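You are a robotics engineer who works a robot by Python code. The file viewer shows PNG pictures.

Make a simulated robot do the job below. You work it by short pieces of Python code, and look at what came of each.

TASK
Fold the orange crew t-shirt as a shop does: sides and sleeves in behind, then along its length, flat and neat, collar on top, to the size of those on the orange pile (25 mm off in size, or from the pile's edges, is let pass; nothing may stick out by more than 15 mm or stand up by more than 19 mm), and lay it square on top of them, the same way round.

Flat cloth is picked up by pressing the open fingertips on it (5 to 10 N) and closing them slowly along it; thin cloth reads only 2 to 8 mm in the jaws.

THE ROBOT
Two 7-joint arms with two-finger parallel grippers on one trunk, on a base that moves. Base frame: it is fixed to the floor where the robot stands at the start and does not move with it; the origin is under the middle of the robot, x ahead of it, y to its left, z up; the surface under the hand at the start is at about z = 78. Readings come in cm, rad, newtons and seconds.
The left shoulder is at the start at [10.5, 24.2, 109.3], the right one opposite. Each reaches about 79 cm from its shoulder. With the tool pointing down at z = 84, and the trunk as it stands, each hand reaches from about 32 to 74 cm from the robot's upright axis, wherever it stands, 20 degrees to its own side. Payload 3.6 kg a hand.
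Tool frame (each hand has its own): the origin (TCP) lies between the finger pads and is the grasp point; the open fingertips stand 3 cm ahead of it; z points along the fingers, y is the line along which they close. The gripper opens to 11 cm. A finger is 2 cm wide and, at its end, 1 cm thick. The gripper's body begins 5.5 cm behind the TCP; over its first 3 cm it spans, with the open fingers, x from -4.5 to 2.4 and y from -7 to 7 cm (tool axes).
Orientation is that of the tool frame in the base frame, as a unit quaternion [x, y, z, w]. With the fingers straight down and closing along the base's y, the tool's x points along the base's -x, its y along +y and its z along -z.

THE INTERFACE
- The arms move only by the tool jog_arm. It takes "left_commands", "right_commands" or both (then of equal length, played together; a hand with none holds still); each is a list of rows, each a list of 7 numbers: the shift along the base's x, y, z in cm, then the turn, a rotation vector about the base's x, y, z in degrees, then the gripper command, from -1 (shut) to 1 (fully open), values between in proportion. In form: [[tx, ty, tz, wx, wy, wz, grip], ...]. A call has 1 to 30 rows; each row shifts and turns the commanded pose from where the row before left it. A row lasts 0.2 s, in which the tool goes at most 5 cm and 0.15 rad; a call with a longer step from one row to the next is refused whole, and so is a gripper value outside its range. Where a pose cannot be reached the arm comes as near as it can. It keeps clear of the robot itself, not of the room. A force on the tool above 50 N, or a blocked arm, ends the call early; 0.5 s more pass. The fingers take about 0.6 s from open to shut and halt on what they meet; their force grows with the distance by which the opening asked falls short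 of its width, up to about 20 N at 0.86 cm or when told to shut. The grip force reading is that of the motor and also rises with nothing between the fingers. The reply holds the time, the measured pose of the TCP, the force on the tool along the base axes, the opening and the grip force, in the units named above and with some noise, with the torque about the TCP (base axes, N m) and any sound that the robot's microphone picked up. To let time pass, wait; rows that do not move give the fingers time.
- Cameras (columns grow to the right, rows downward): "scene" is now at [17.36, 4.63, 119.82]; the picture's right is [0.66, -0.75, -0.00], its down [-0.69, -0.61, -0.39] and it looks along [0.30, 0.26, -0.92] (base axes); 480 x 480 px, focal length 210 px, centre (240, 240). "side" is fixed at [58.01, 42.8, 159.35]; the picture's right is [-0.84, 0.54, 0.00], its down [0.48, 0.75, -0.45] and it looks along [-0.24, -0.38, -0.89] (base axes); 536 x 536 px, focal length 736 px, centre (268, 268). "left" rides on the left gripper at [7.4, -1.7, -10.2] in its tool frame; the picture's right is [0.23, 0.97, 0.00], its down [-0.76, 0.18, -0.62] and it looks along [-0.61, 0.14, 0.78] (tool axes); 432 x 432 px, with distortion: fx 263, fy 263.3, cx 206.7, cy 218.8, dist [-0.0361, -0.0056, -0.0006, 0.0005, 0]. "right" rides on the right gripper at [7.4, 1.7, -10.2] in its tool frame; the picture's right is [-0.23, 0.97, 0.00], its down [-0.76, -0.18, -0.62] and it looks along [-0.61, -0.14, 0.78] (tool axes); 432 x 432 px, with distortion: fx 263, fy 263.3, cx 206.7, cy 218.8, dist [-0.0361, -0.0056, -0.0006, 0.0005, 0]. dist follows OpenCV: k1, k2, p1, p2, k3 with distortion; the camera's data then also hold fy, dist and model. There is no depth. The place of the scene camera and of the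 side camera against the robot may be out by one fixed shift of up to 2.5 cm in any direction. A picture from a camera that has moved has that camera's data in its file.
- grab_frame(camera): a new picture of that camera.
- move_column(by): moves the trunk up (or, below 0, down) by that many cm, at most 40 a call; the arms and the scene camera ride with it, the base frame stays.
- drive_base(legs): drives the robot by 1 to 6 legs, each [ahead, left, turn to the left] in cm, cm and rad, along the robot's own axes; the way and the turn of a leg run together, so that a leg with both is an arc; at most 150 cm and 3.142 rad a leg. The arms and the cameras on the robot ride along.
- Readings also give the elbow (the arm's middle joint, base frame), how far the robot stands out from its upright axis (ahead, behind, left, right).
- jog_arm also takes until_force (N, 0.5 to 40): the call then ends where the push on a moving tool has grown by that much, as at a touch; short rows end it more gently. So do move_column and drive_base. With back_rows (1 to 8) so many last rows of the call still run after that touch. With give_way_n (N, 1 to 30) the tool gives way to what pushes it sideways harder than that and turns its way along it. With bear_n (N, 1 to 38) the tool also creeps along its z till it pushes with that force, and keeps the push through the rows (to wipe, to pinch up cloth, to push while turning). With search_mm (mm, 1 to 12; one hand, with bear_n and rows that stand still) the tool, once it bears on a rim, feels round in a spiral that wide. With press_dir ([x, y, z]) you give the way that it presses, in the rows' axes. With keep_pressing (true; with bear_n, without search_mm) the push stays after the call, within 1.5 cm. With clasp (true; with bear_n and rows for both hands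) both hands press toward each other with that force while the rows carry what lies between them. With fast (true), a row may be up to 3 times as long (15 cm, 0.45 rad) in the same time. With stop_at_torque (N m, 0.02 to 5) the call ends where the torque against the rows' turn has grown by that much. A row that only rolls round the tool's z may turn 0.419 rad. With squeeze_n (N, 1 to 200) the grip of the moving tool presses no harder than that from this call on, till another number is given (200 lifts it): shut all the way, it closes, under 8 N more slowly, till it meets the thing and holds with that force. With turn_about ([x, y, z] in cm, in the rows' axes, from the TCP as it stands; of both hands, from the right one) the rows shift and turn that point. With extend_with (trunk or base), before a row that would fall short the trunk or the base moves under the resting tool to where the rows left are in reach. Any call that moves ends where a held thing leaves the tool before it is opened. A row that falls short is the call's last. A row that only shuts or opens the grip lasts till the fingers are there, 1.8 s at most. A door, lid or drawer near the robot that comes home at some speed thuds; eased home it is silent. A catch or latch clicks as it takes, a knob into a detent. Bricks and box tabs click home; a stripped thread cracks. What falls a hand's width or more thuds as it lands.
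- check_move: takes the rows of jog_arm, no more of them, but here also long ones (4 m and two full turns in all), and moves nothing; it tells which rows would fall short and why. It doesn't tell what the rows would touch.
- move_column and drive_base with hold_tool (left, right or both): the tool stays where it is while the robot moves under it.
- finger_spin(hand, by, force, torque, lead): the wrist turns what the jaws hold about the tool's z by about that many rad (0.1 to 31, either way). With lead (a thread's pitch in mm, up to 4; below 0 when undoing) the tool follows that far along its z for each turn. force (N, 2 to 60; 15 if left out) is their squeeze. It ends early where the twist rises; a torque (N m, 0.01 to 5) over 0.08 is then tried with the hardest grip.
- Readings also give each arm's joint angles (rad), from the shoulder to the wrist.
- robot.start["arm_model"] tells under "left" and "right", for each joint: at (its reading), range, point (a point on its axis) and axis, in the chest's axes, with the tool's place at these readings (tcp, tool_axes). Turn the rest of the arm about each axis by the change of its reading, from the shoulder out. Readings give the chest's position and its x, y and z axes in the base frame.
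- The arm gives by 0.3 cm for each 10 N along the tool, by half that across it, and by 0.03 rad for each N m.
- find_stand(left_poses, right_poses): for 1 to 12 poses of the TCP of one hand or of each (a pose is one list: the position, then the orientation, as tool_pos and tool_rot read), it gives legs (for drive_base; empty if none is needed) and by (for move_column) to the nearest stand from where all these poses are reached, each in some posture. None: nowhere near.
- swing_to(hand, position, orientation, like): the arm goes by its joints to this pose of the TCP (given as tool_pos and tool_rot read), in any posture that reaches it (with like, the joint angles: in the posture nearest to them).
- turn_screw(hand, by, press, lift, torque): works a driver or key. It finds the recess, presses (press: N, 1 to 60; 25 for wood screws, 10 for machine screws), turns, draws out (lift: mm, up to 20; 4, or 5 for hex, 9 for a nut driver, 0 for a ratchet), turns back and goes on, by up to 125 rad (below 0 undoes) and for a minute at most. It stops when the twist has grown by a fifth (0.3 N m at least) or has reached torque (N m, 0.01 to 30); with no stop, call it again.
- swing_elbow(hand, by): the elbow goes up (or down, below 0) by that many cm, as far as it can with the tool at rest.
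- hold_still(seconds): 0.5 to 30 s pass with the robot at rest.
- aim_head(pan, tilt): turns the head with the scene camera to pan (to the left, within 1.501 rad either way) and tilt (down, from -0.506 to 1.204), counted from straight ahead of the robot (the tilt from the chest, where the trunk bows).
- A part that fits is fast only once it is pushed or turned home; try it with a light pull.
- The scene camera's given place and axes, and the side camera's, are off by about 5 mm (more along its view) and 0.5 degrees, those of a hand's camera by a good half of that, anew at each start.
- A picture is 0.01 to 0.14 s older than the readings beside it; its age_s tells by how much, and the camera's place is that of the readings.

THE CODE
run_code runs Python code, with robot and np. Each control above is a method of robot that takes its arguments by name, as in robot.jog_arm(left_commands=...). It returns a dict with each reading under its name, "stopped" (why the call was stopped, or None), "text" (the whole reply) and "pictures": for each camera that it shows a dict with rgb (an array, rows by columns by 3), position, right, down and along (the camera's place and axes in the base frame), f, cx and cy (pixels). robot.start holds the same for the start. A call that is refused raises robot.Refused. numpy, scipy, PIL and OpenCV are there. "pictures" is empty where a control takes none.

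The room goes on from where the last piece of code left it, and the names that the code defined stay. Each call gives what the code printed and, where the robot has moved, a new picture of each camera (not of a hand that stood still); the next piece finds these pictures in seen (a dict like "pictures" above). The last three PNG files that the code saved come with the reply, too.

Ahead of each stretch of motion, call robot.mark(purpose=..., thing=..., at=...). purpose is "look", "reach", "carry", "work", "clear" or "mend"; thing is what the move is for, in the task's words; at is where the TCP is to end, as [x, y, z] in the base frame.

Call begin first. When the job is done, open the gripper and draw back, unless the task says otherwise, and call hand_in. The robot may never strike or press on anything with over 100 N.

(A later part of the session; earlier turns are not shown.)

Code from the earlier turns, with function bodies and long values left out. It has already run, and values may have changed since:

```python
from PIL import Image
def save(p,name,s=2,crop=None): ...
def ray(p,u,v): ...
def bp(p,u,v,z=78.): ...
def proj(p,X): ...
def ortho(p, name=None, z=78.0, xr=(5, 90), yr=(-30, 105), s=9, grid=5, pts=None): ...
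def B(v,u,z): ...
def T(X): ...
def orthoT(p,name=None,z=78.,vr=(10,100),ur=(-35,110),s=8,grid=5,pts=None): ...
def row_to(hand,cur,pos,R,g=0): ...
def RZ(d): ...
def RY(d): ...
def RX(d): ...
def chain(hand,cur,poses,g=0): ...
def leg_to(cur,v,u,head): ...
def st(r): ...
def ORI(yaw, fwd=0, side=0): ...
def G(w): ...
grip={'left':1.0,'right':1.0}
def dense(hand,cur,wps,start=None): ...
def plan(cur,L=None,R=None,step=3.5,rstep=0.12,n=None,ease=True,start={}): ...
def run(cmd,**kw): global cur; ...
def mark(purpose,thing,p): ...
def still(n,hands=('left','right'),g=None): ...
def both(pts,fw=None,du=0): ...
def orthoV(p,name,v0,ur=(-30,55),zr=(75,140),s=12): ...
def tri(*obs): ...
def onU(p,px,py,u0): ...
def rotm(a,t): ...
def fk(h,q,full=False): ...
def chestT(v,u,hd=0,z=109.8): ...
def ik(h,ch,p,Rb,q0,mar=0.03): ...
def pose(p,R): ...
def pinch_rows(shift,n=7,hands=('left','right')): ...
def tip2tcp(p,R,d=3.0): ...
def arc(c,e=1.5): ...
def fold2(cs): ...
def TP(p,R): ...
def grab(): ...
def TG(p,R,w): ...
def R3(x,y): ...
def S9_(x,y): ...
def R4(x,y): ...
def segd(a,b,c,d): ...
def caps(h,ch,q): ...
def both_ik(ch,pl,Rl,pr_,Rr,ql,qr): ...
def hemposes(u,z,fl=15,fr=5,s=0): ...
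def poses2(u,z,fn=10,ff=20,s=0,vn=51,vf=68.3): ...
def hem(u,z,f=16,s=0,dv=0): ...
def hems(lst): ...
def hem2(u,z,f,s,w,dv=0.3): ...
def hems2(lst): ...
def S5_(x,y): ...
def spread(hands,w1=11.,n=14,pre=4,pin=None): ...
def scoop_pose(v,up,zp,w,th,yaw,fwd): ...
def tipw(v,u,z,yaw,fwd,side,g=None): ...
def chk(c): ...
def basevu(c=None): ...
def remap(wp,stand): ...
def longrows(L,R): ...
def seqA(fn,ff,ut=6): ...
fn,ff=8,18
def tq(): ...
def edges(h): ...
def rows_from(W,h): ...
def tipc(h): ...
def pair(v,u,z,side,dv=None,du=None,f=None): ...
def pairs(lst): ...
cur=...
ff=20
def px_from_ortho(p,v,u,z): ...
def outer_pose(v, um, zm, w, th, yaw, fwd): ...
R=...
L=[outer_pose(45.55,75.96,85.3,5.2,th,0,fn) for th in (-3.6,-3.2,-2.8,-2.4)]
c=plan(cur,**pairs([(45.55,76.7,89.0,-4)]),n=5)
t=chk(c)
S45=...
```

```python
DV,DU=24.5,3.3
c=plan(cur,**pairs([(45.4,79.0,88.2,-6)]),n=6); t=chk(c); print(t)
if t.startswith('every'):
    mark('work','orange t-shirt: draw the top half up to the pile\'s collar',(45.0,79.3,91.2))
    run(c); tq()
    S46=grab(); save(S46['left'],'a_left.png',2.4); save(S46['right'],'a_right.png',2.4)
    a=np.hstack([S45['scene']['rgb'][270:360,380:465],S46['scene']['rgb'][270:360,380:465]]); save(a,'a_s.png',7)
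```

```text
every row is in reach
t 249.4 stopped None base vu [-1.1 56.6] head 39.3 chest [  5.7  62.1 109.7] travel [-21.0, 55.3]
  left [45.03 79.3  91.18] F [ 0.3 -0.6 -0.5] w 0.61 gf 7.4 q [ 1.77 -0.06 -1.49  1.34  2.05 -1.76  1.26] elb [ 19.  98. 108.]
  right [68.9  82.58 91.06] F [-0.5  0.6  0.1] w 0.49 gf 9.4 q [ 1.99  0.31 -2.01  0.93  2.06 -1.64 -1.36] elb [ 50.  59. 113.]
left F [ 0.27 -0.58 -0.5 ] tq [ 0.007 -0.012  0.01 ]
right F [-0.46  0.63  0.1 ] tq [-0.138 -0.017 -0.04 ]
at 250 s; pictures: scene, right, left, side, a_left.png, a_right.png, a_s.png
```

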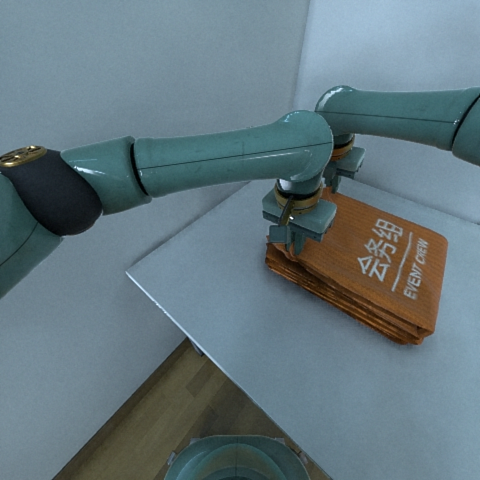

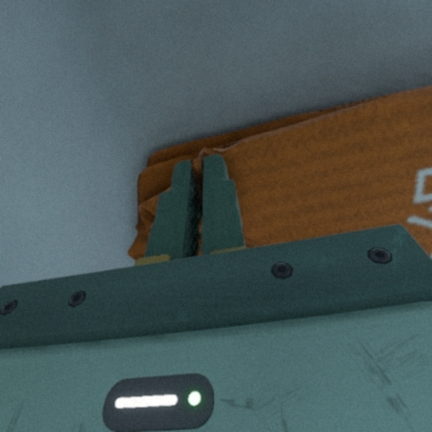

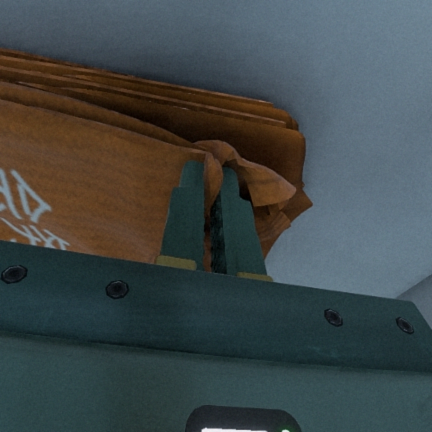

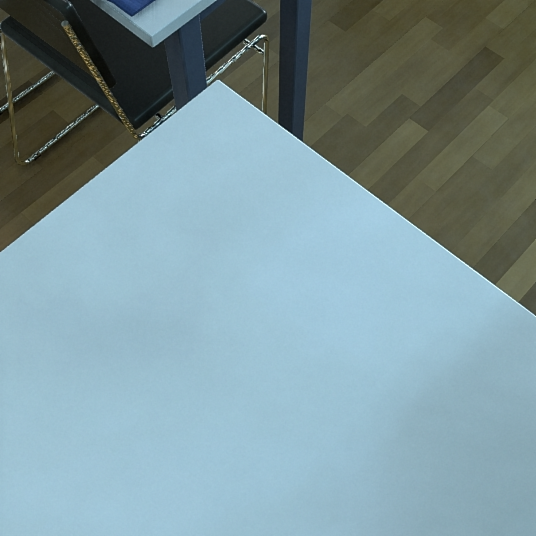

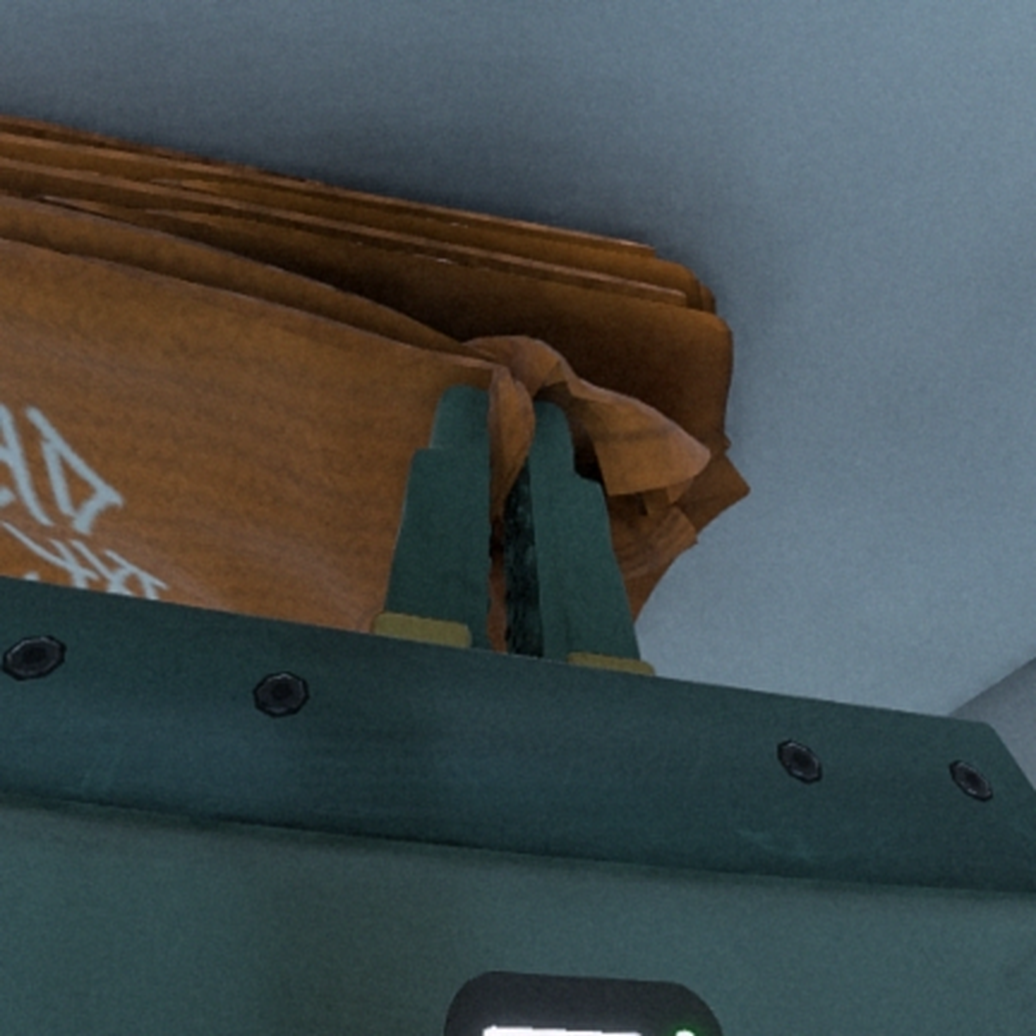

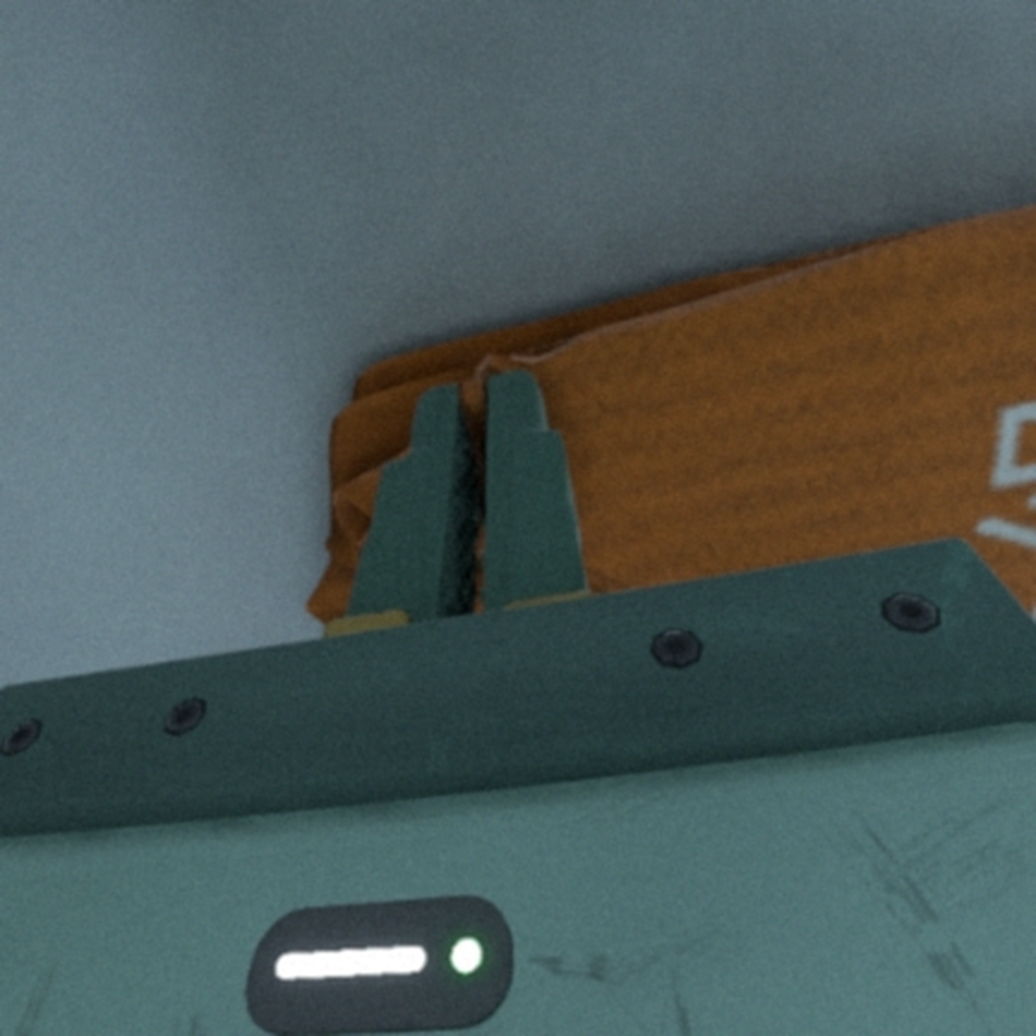

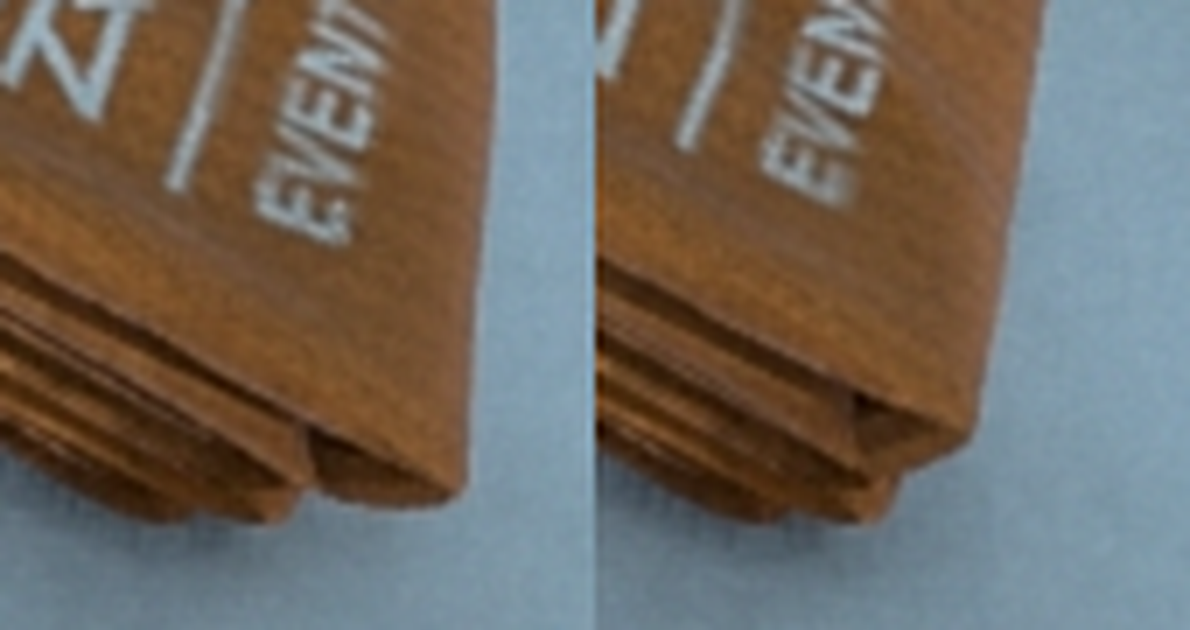

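```python
orthoT(S46['scene'],'a_s.png',86.5,(38,78),(45,95),20,2)
orthoT(S45['right'],'a_r0.png',85.2,(60,76),(70,94),30,2)
orthoT(S46['right'],'a_r1.png',85.2,(60,76),(70,94),30,2)
im=np.hstack([np.array(Image.open('a_r0.png')),np.array(Image.open('a_r1.png'))]); Image.fromarray(im).save('a_r.png')
orthoT(S45['scene'],'a_s0.png',86.5,(38,78),(45,95),20,2)
orthoT(S46['scene'],'a_s.png',86.5,(38,78),(45,95),20,2)
```

```text
at 250 s; pictures: a_r.png, a_s0.png, a_s.png
```

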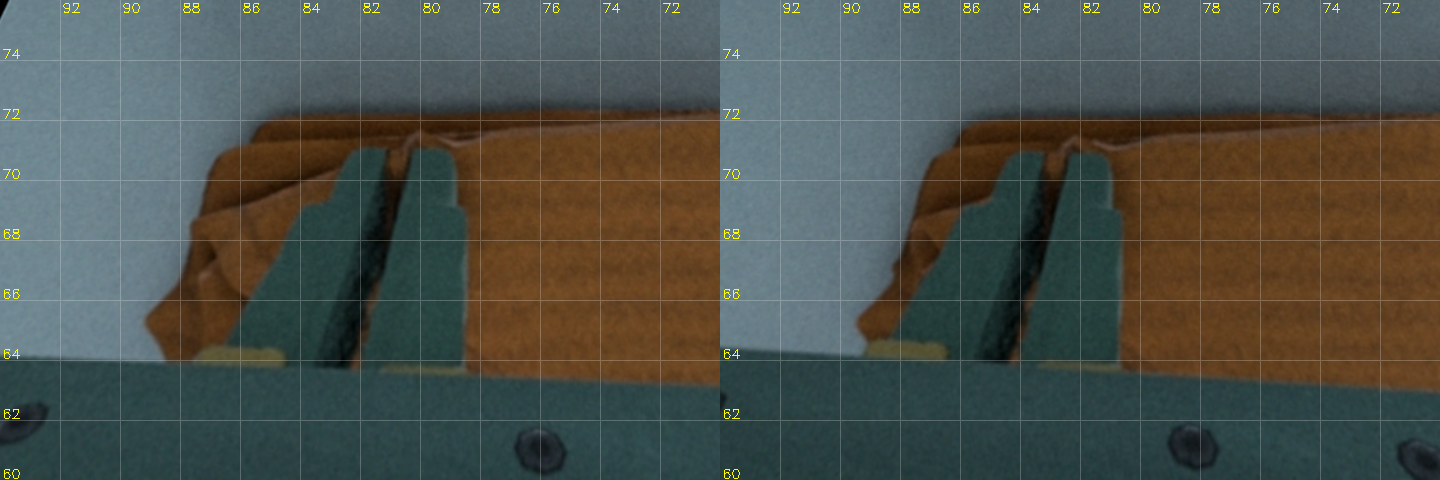

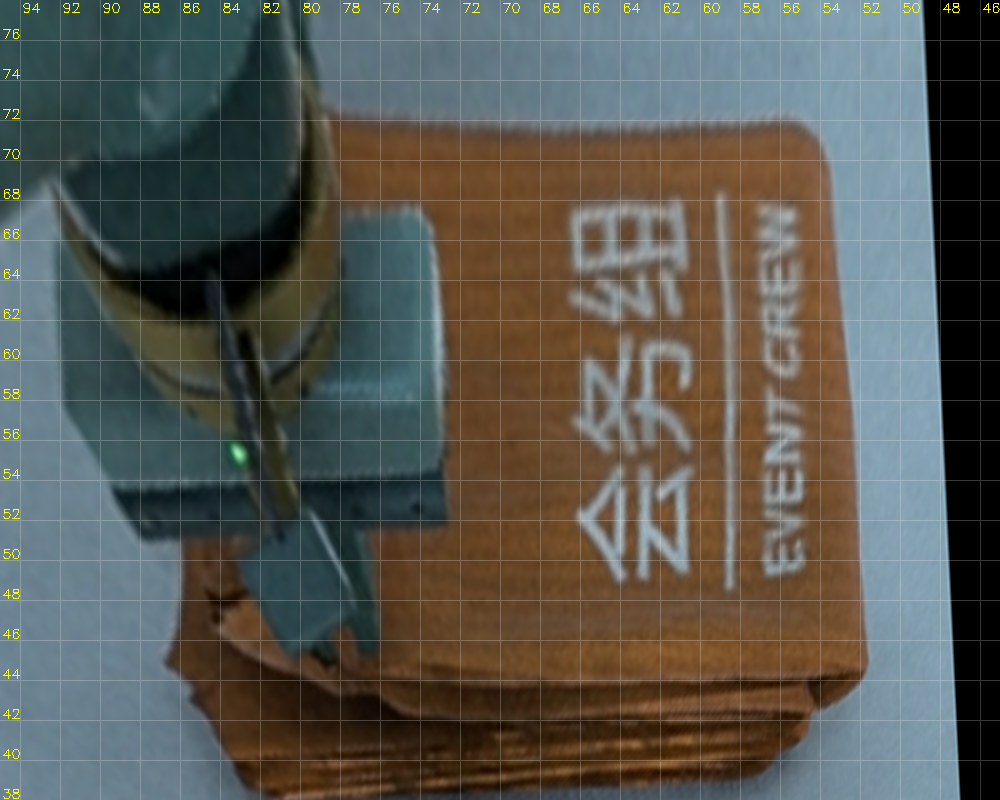

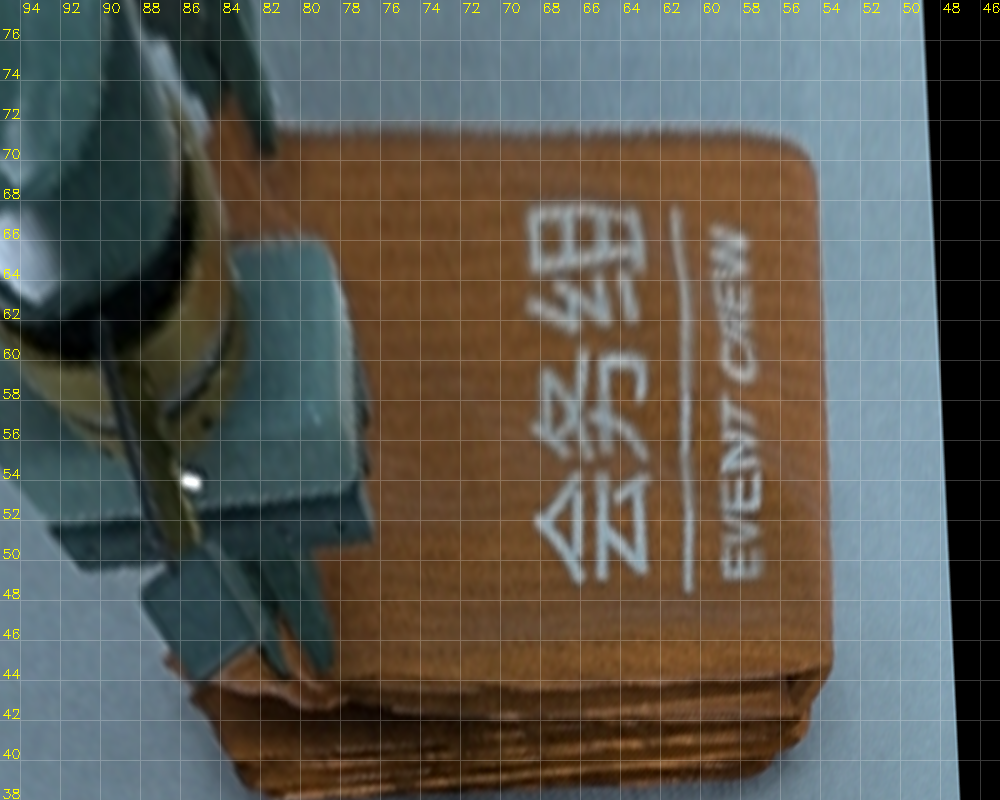

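```python
mark('mend','orange t-shirt: free the near hem corner from the left jaws',(45.0,82,89.5))
a,b=pair(45.3,79.4,86.4,-6); b=tipw(69.9,82.7,87.2,180,ff,-6)
c=plan(cur,L=[a],R=[b],n=4); t=chk(c); print(t)
if t.startswith('every'):
    run(c); tq()
    ws=np.linspace(0.6,6.5,8); ths=np.linspace(-6,10,8)
    W=[outer_pose(45.3,79.1,86.4,w,th,0,fn) for w,th in zip(ws,ths)]
    c={'left_commands':rows_from(W,'left')+[[0,0,0,0,0,0,G(6.5)]]}; t=chk(c); print(t)
    run(c); edges('left')
    S47=grab(); save(S47['left'],'a_left.png',2.4); orthoT(S47['left'],'a_l.png',85.5,(40,58),(70,94),40,2); save(S47['scene'],'a_s.png',4.5,crop=(250,170,480,380))
```

```text
every row is in reach
t 250.7 stopped None base vu [-1.1 56.6] head 39.3 chest [  5.7  62.1 109.7] travel [-21.0, 55.3]
  left [44.87 79.7  89.39] F [ 0.1 -0.4  0.2] w 0.61 gf 7.6 q [ 1.74 -0.05 -1.51  1.35  2.   -1.74  1.25] elb [ 18.  98. 107.]
  right [68.9  83.02 90.05] F [-0.5 -0.1  0.3] w 0.49 gf 9.1 q [ 1.97  0.29 -2.01  0.9   2.05 -1.62 -1.37] elb [ 50.  59. 113.]
left F [ 0.1  -0.44  0.2 ] tq [-0.029 -0.034  0.   ]
right F [-0.53 -0.07  0.3 ] tq [-0.073 -0.002 -0.02 ]
every row is in reach
t 252.7 stopped None base vu [-1.1 56.6] head 39.3 chest [  5.7  62.1 109.7] travel [-21.0, 55.3]
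  left [44.88 81.8  89.94] F [0.  0.1 0.1] w 6.5 gf 0.1 q [ 1.84 -0.12 -1.63  1.35  1.98 -1.86  1.36] elb [ 19.  96. 110.]
  right [68.9  83.03 90.06] F [-0.6 -0.   0.2] w 0.49 gf 9.0 q [ 1.97  0.29 -2.01  0.9   2.05 -1.62 -1.37] elb [ 50.  59. 113.]
left inner [45.3  85.52 87.59] outer in [45.31 79.12 86.45] outer out [45.31 78.14 86.27] th 10.1
at 253 s; pictures: scene, right, left, side, a_left.png, a_l.png, a_s.png
```

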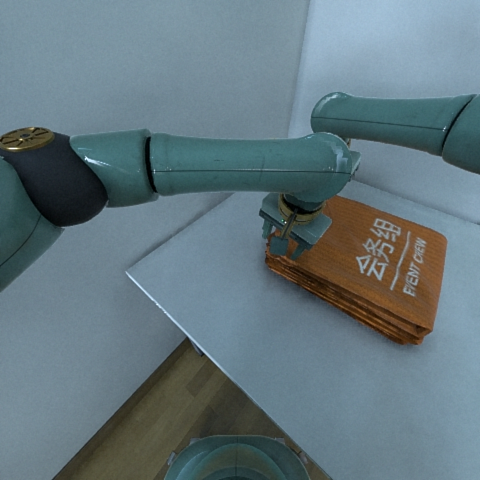

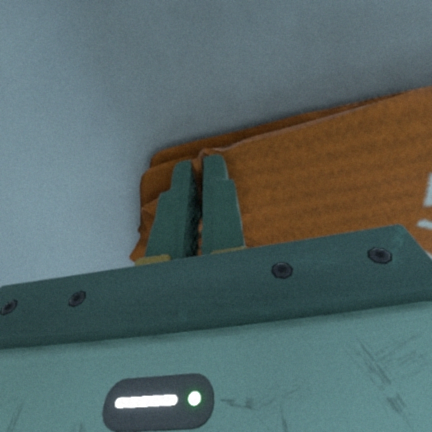

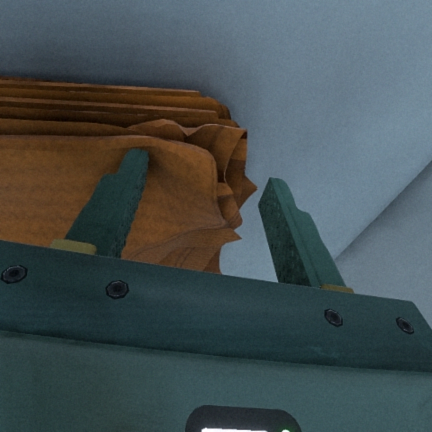

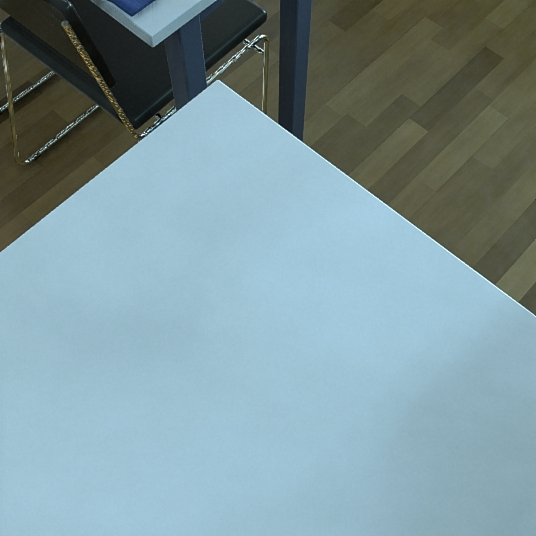

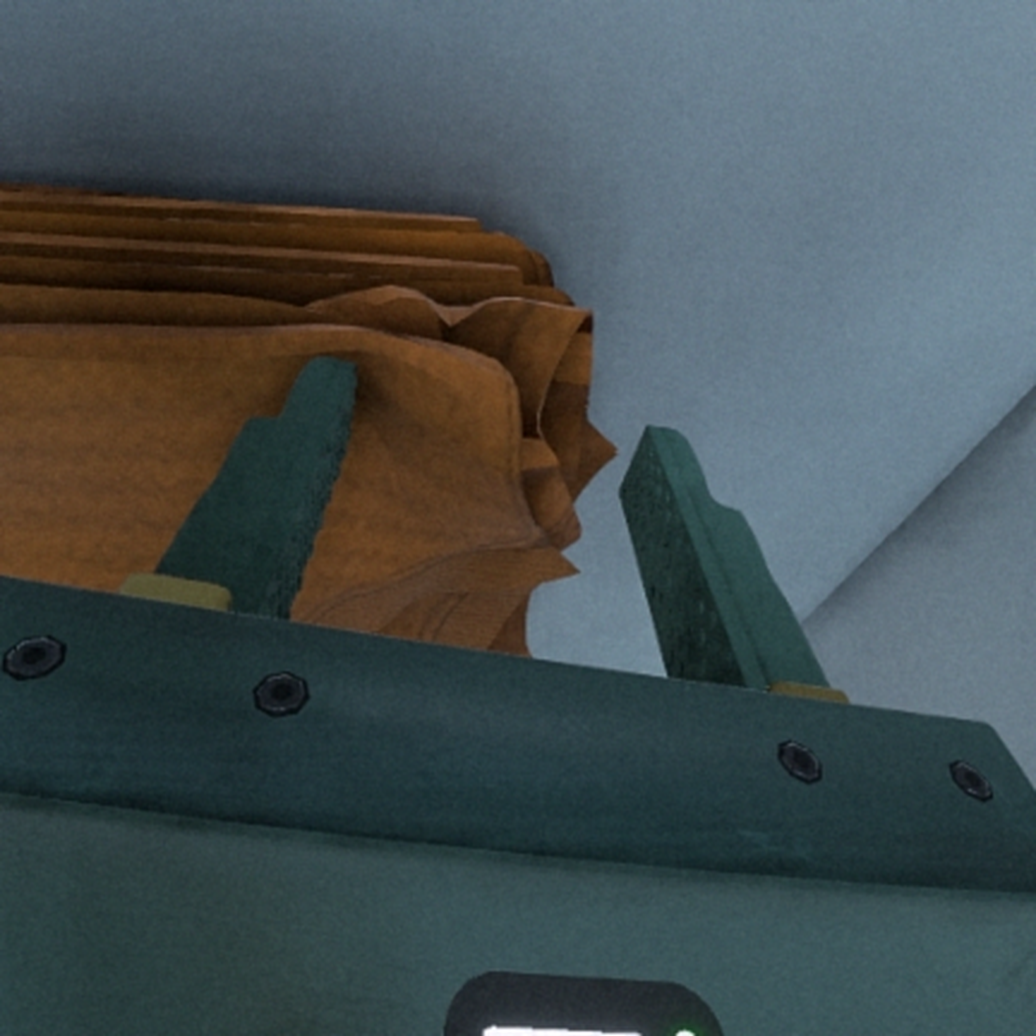

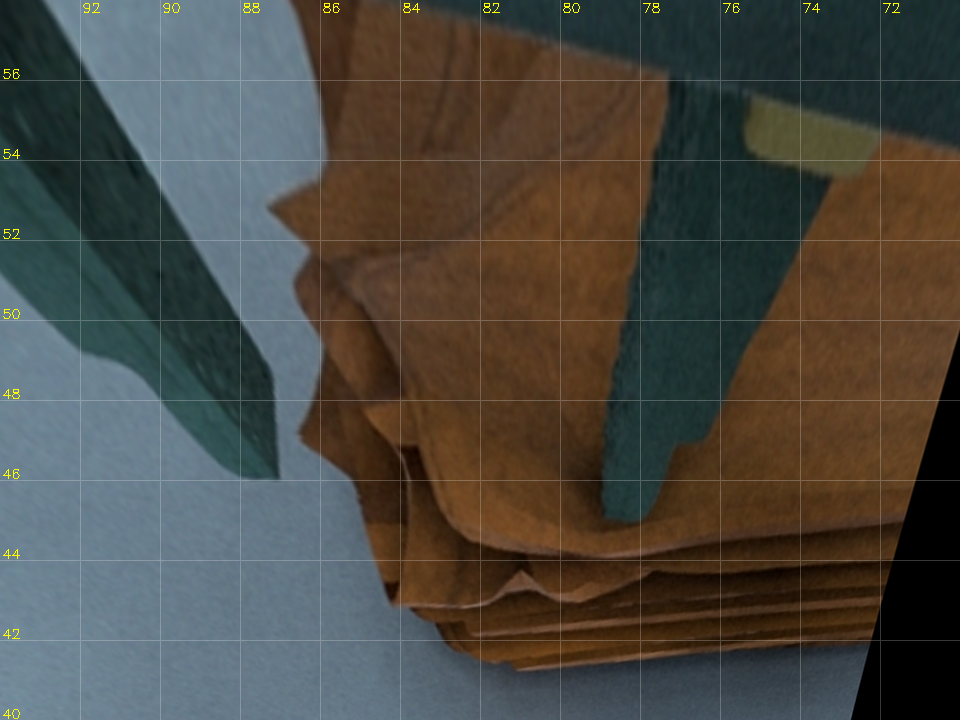

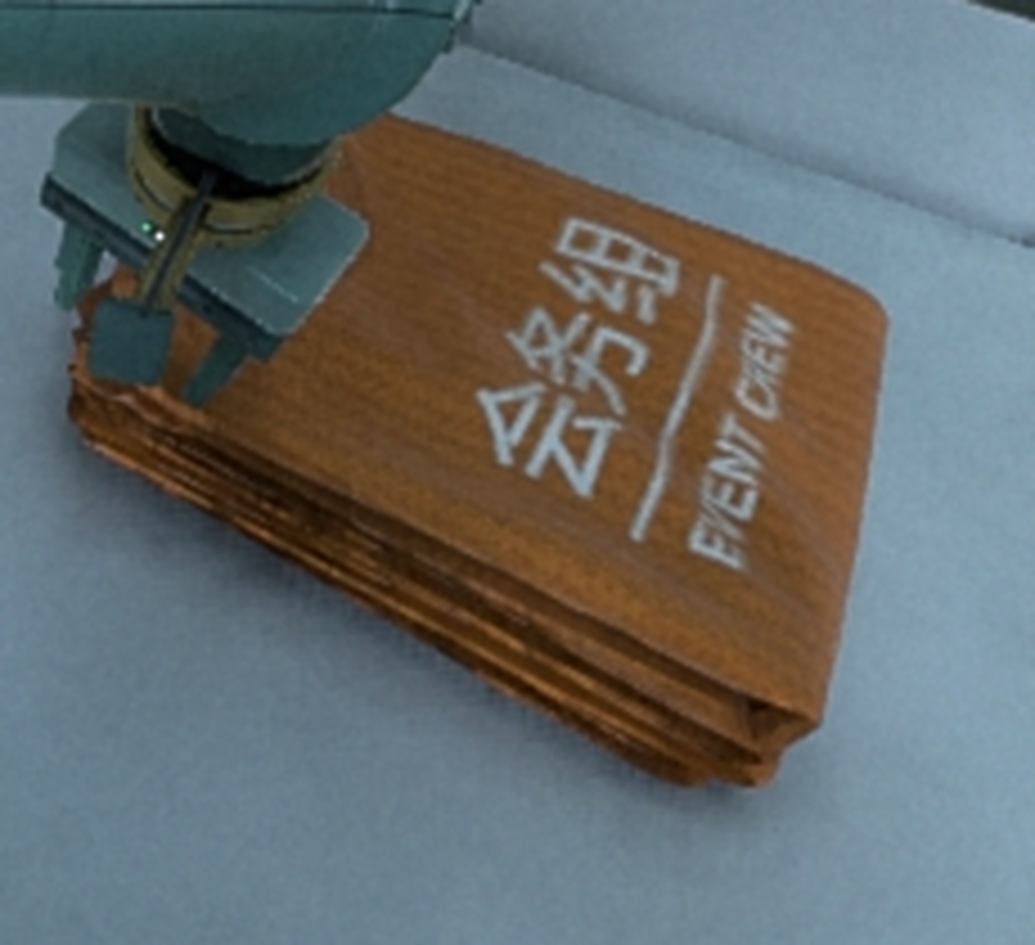

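```python
mark('work','orange t-shirt: draw the top half up to the pile\'s collar',(44.7,84.0,89.2))
tq()
run(still(4,('left',)),bear_n=2); tq(); edges('left')
n=7; w=np.array([.5,1,1.3,1.4,1.3,1,.5]); w/=w.sum()
c={'left_commands':[[float(x) for x in B(-0.25,2.1,0)*k]+[0,0,0,grip['left']] for k in w],
   'right_commands':[[float(x) for x in B(-0.25,2.2,-0.2)*k]+[0,0,0,grip['right']] for k in w]}
t=chk(c); print(t)
if t.startswith('every'):
    run(c); tq(); edges('left'); edges('right')
    S48=grab(); save(S48['left'],'a_left.png',2.4); save(S48['right'],'a_right.png',2.4); orthoT(S48['scene'],'a_s.png',86.5,(38,78),(45,95),20,2)
```

```text
left F [0.02 0.1  0.1 ] tq [-0.029  0.007 -0.01 ]
right F [-0.63 -0.05  0.2 ] tq [-0.07  -0.034 -0.01 ]
t 253.8 stopped None base vu [-1.1 56.6] head 39.3 chest [  5.7  62.1 109.7] travel [-21.0, 55.3]
  left [44.86 81.82 89.72] F [-0.2 -0.3  0.4] w 6.5 gf 0.0 q [ 1.84 -0.12 -1.63  1.35  1.97 -1.85  1.36] elb [ 19.  96. 110.]
  right [68.9  83.03 90.07] F [-0.4  0.1  0.1] w 0.49 gf 8.5 q [ 1.97  0.29 -2.01  0.9   2.05 -1.62 -1.37] elb [ 50.  59. 113.]
left F [-0.17 -0.27  0.4 ] tq [ 0.014 -0.024  0.   ]
right F [-0.39  0.1   0.1 ] tq [-0.085 -0.009 -0.02 ]
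left inner [45.29 85.53 87.36] outer in [45.29 79.13 86.23] outer out [45.29 78.14 86.06] th 10.0
every row is in reach
t 255.6 stopped None base vu [-1.1 56.6] head 39.3 chest [  5.7  62.1 109.7] travel [-21.0, 55.3]
  left [44.63 83.95 89.66] F [ 0.1 -0.3  0.3] w 6.5 gf 0.6 q [ 1.83 -0.06 -1.63  1.37  1.96 -1.85  1.33] elb [ 19.  98. 110.]
  right [68.62 85.18 89.9 ] F [-0.5 -0.3 -0.3] w 0.49 gf 8.7 q [ 1.93  0.2  -1.98  0.75  2.06 -1.64 -1.41] elb [ 49.  62. 112.]
left F [ 0.12 -0.34  0.3 ] tq [-0.01   0.002  0.   ]
right F [-0.49 -0.29 -0.3 ] tq [-0.061 -0.036 -0.01 ]
left inner [45.06 87.66 87.3 ] outer in [45.06 81.26 86.17] outer out [45.06 80.28 86.  ] th 10.0
right inner [69.65 85.12 87.07] outer in [69.64 84.64 87.12] outer out [69.64 83.64 87.23] th -6.0
at 256 s; pictures: scene, right, left, side, a_left.png, a_right.png, a_s.png
```

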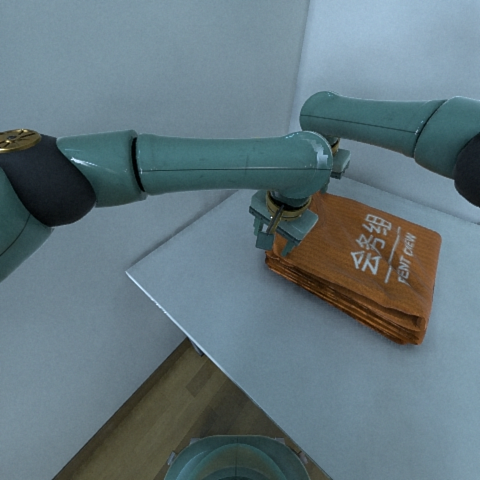

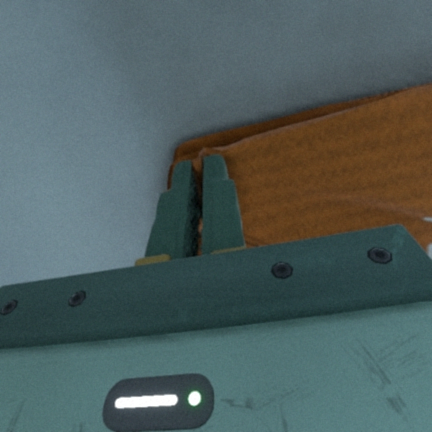

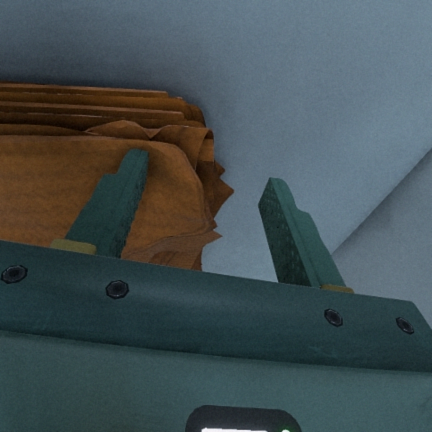

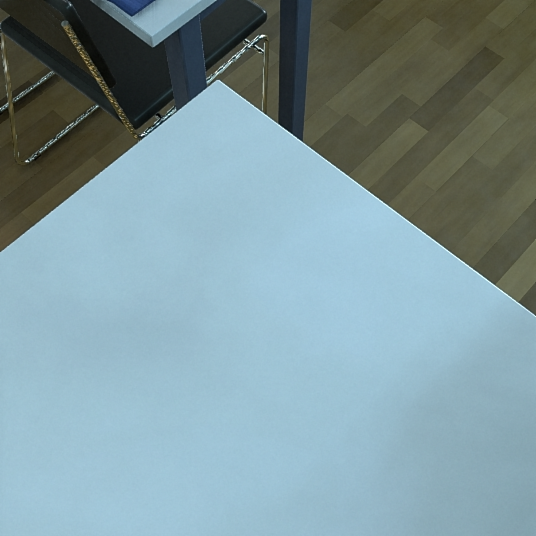

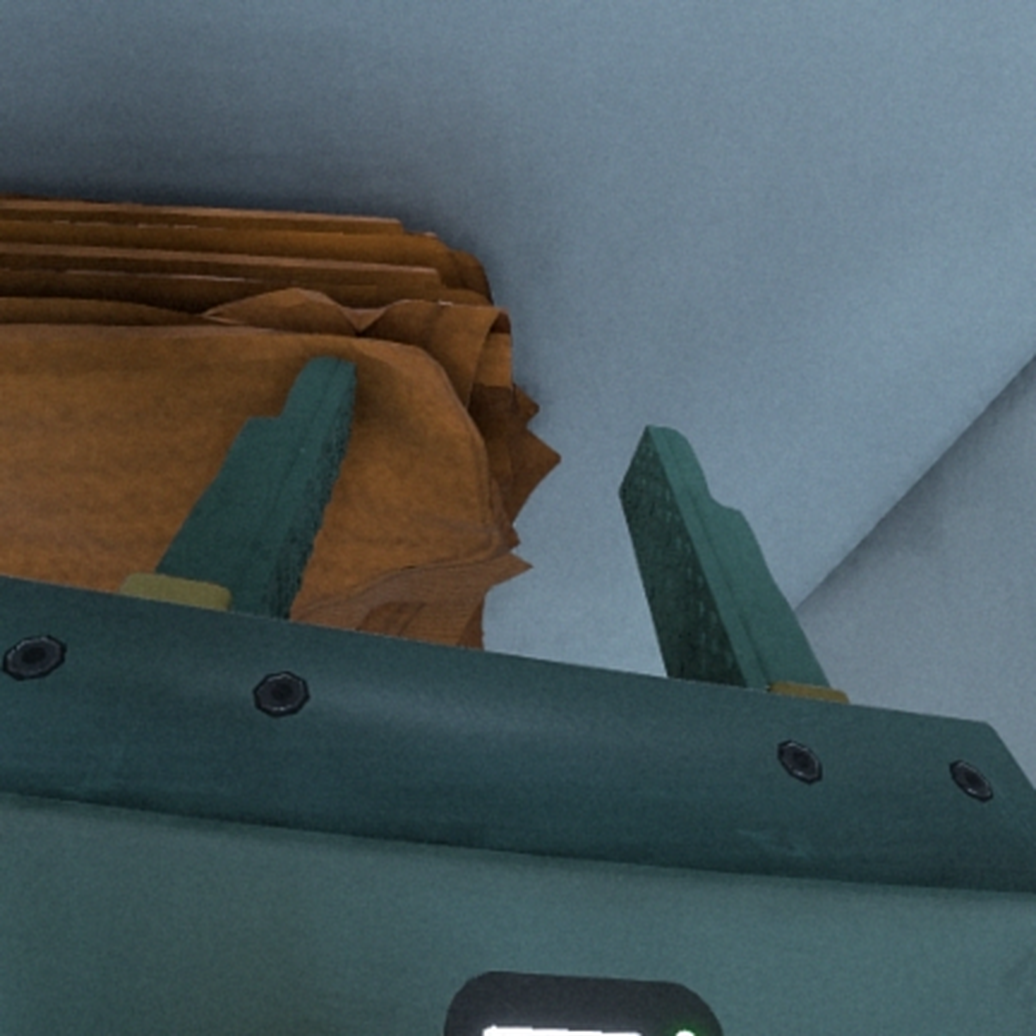

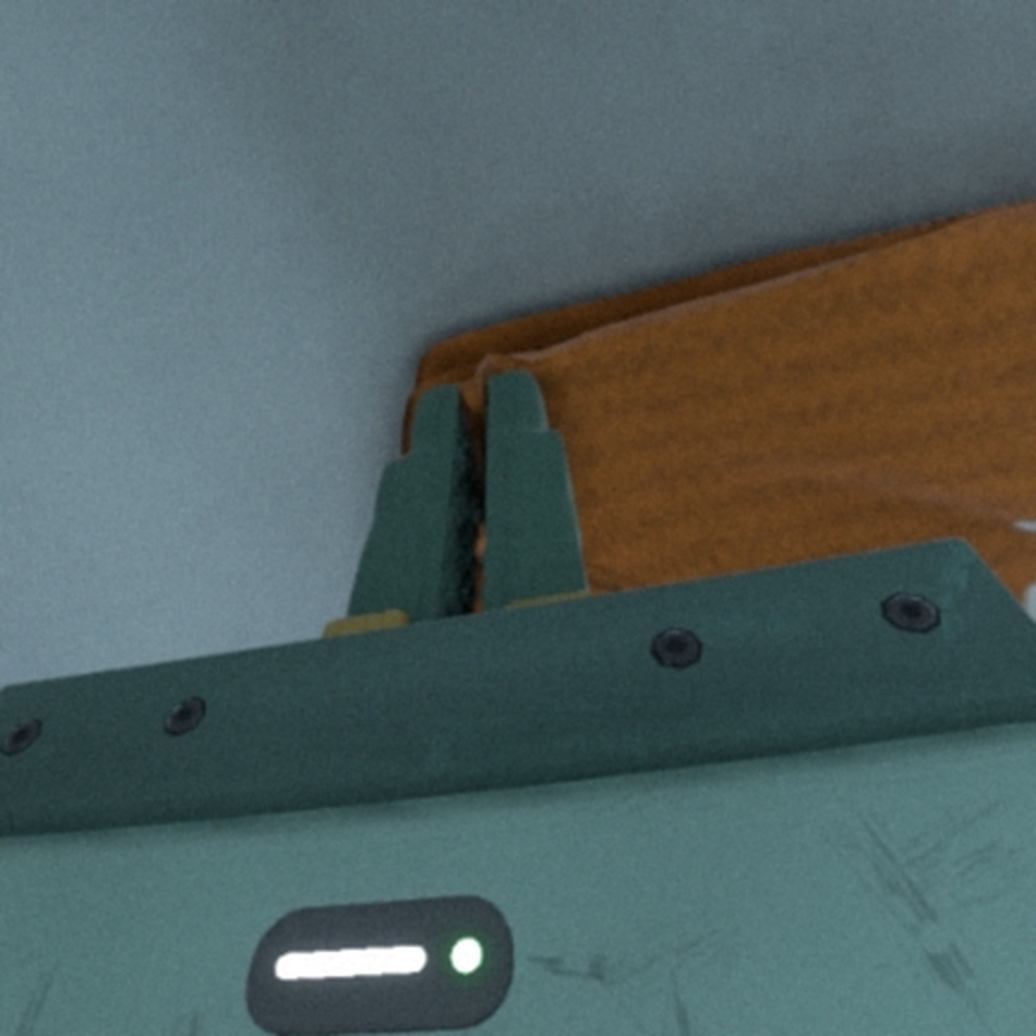

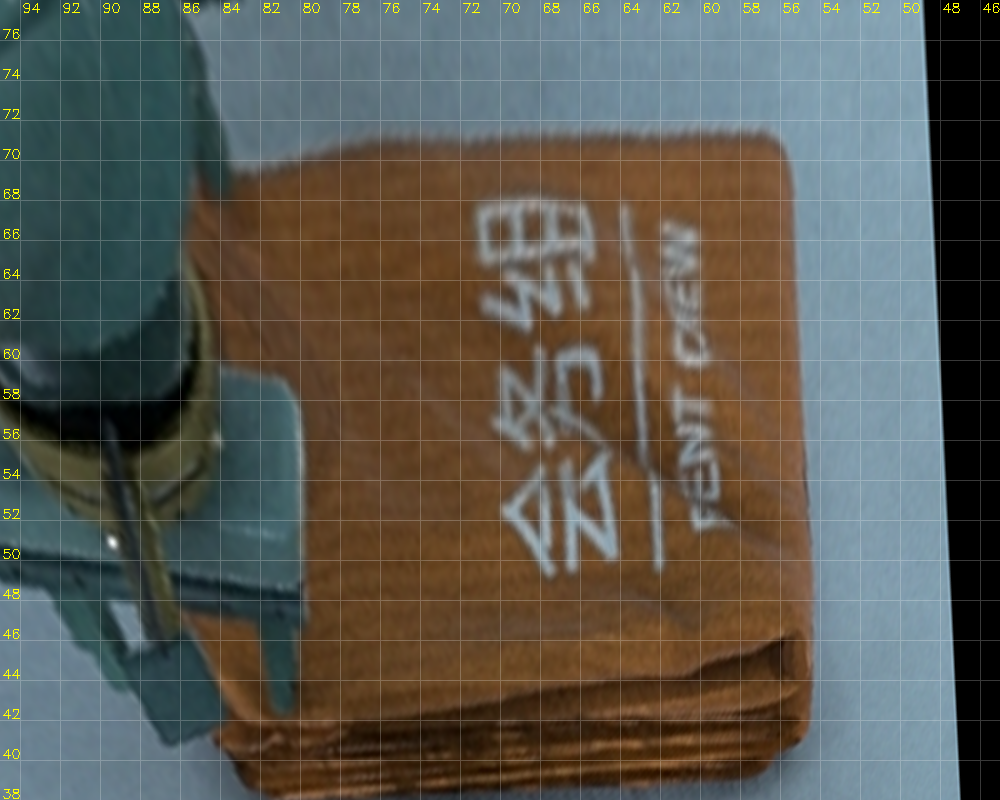

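```python
save(S48['scene'],'a_s.png',8,crop=(335,205,455,355))
orthoT(S48['left'],'a_l.png',85.8,(40,58),(66,94),36,2)
orthoT(S48['right'],'a_r.png',86.2,(58,76),(62,94),32,2)
```

```text
at 256 s; pictures: a_s.png, a_l.png, a_r.png
```

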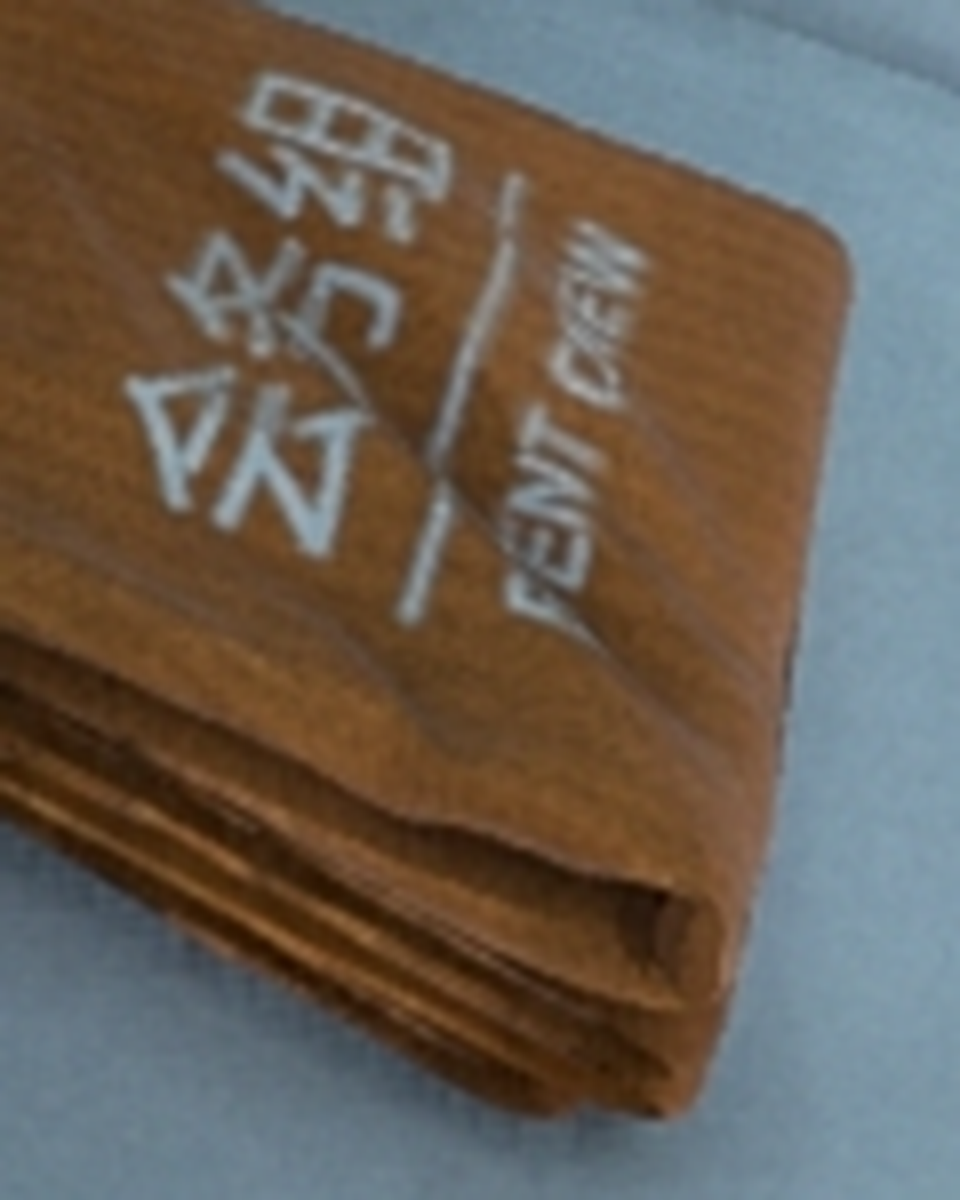

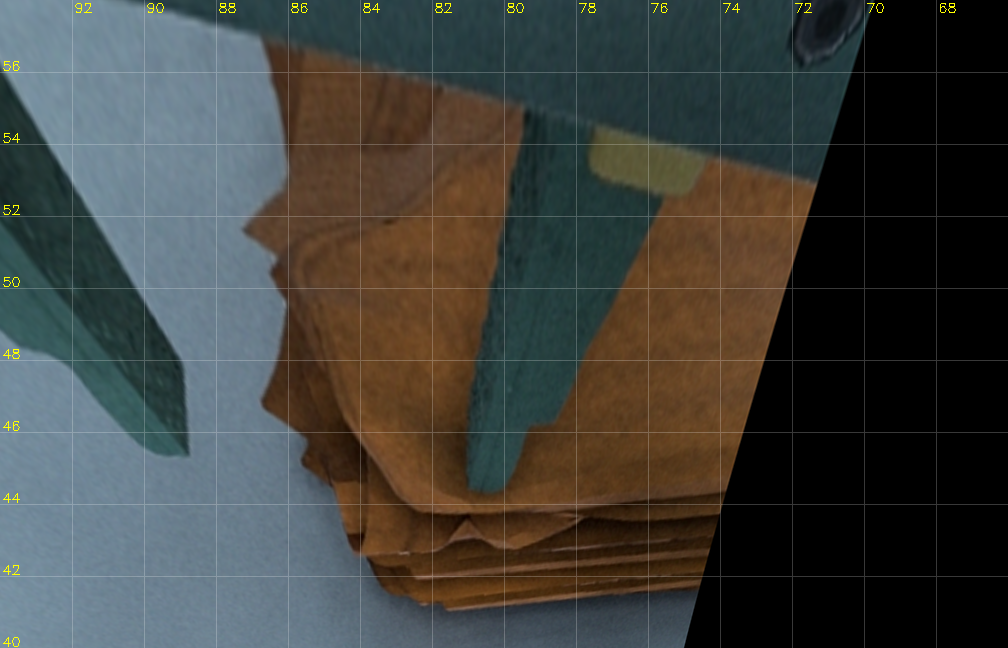

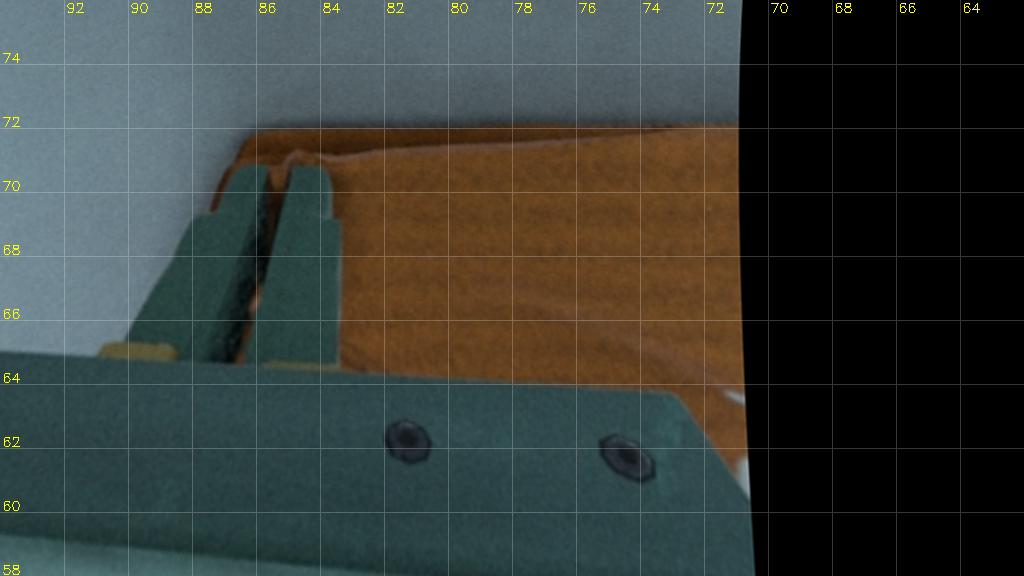

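```python
mark('work','orange t-shirt: slide the near shoulder up to the pile\'s',(44.4,86.0,88.9))
run(still(7,('left',)),bear_n=3); tq(); edges('left')
n=7; w=np.array([.5,1,1.3,1.4,1.3,1,.5]); w/=w.sum()
c={'left_commands':[[float(x) for x in B(-0.3,2.1,0)*k]+[0,0,0,grip['left']] for k in w]}
t=chk(c); print(t)
if t.startswith('every'):
    run(c,bear_n=2.5); tq(); edges('left')
    S49=grab(); save(S49['left'],'a_left.png',2.4); orthoT(S49['left'],'a_l.png',85.8,(40,58),(66,94),36,2); save(S49['scene'],'a_s.png',8,crop=(335,205,455,355))
```

```text
t 257.4 stopped None base vu [-1.1 56.6] head 39.3 chest [  5.7  62.1 109.7] travel [-21.0, 55.3]
  left [44.68 83.97 89.14] F [ 0.2 -0.3  1. ] w 6.5 gf 0.0 q [ 1.82 -0.07 -1.63  1.36  1.95 -1.84  1.32] elb [ 19.  98. 109.]
  right [68.59 85.2  89.85] F [-0.1 -0.3  0.3] w 0.49 gf 8.6 q [ 1.93  0.2  -1.98  0.75  2.06 -1.64 -1.41] elb [ 49.  62. 112.]
left F [ 0.24 -0.27  1.  ] tq [0.   0.   0.01]
right F [-0.07 -0.29  0.3 ] tq [-0.046  0.022 -0.01 ]
left inner [45.11 87.69 86.78] outer in [45.11 81.29 85.65] outer out [45.12 80.3  85.48] th 10.0
every row is in reach
t 259.2 stopped None base vu [-1.1 56.6] head 39.3 chest [  5.7  62.1 109.7] travel [-21.0, 55.3]
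  left [44.38 86.1  89.1 ] F [ 0.  -0.7  1.2] w 6.5 gf 0.3 q [ 1.82 -0.01 -1.63  1.38  1.94 -1.84  1.28] elb [ 18.  99. 109.]
  right [68.59 85.2  89.85] F [-0.1 -0.1  0.2] w 0.49 gf 9.2 q [ 1.93  0.2  -1.98  0.75  2.06 -1.64 -1.41] elb [ 49.  62. 112.]
left F [ 0.02 -0.73  1.2 ] tq [-0.066 -0.014 -0.01 ]
right F [-0.12 -0.07  0.2 ] tq [-0.051  0.003 -0.01 ]
left inner [44.81 89.82 86.73] outer in [44.81 83.41 85.62] outer out [44.81 82.43 85.45] th 9.9
at 259 s; pictures: scene, left, side, a_left.png, a_l.png, a_s.png
```

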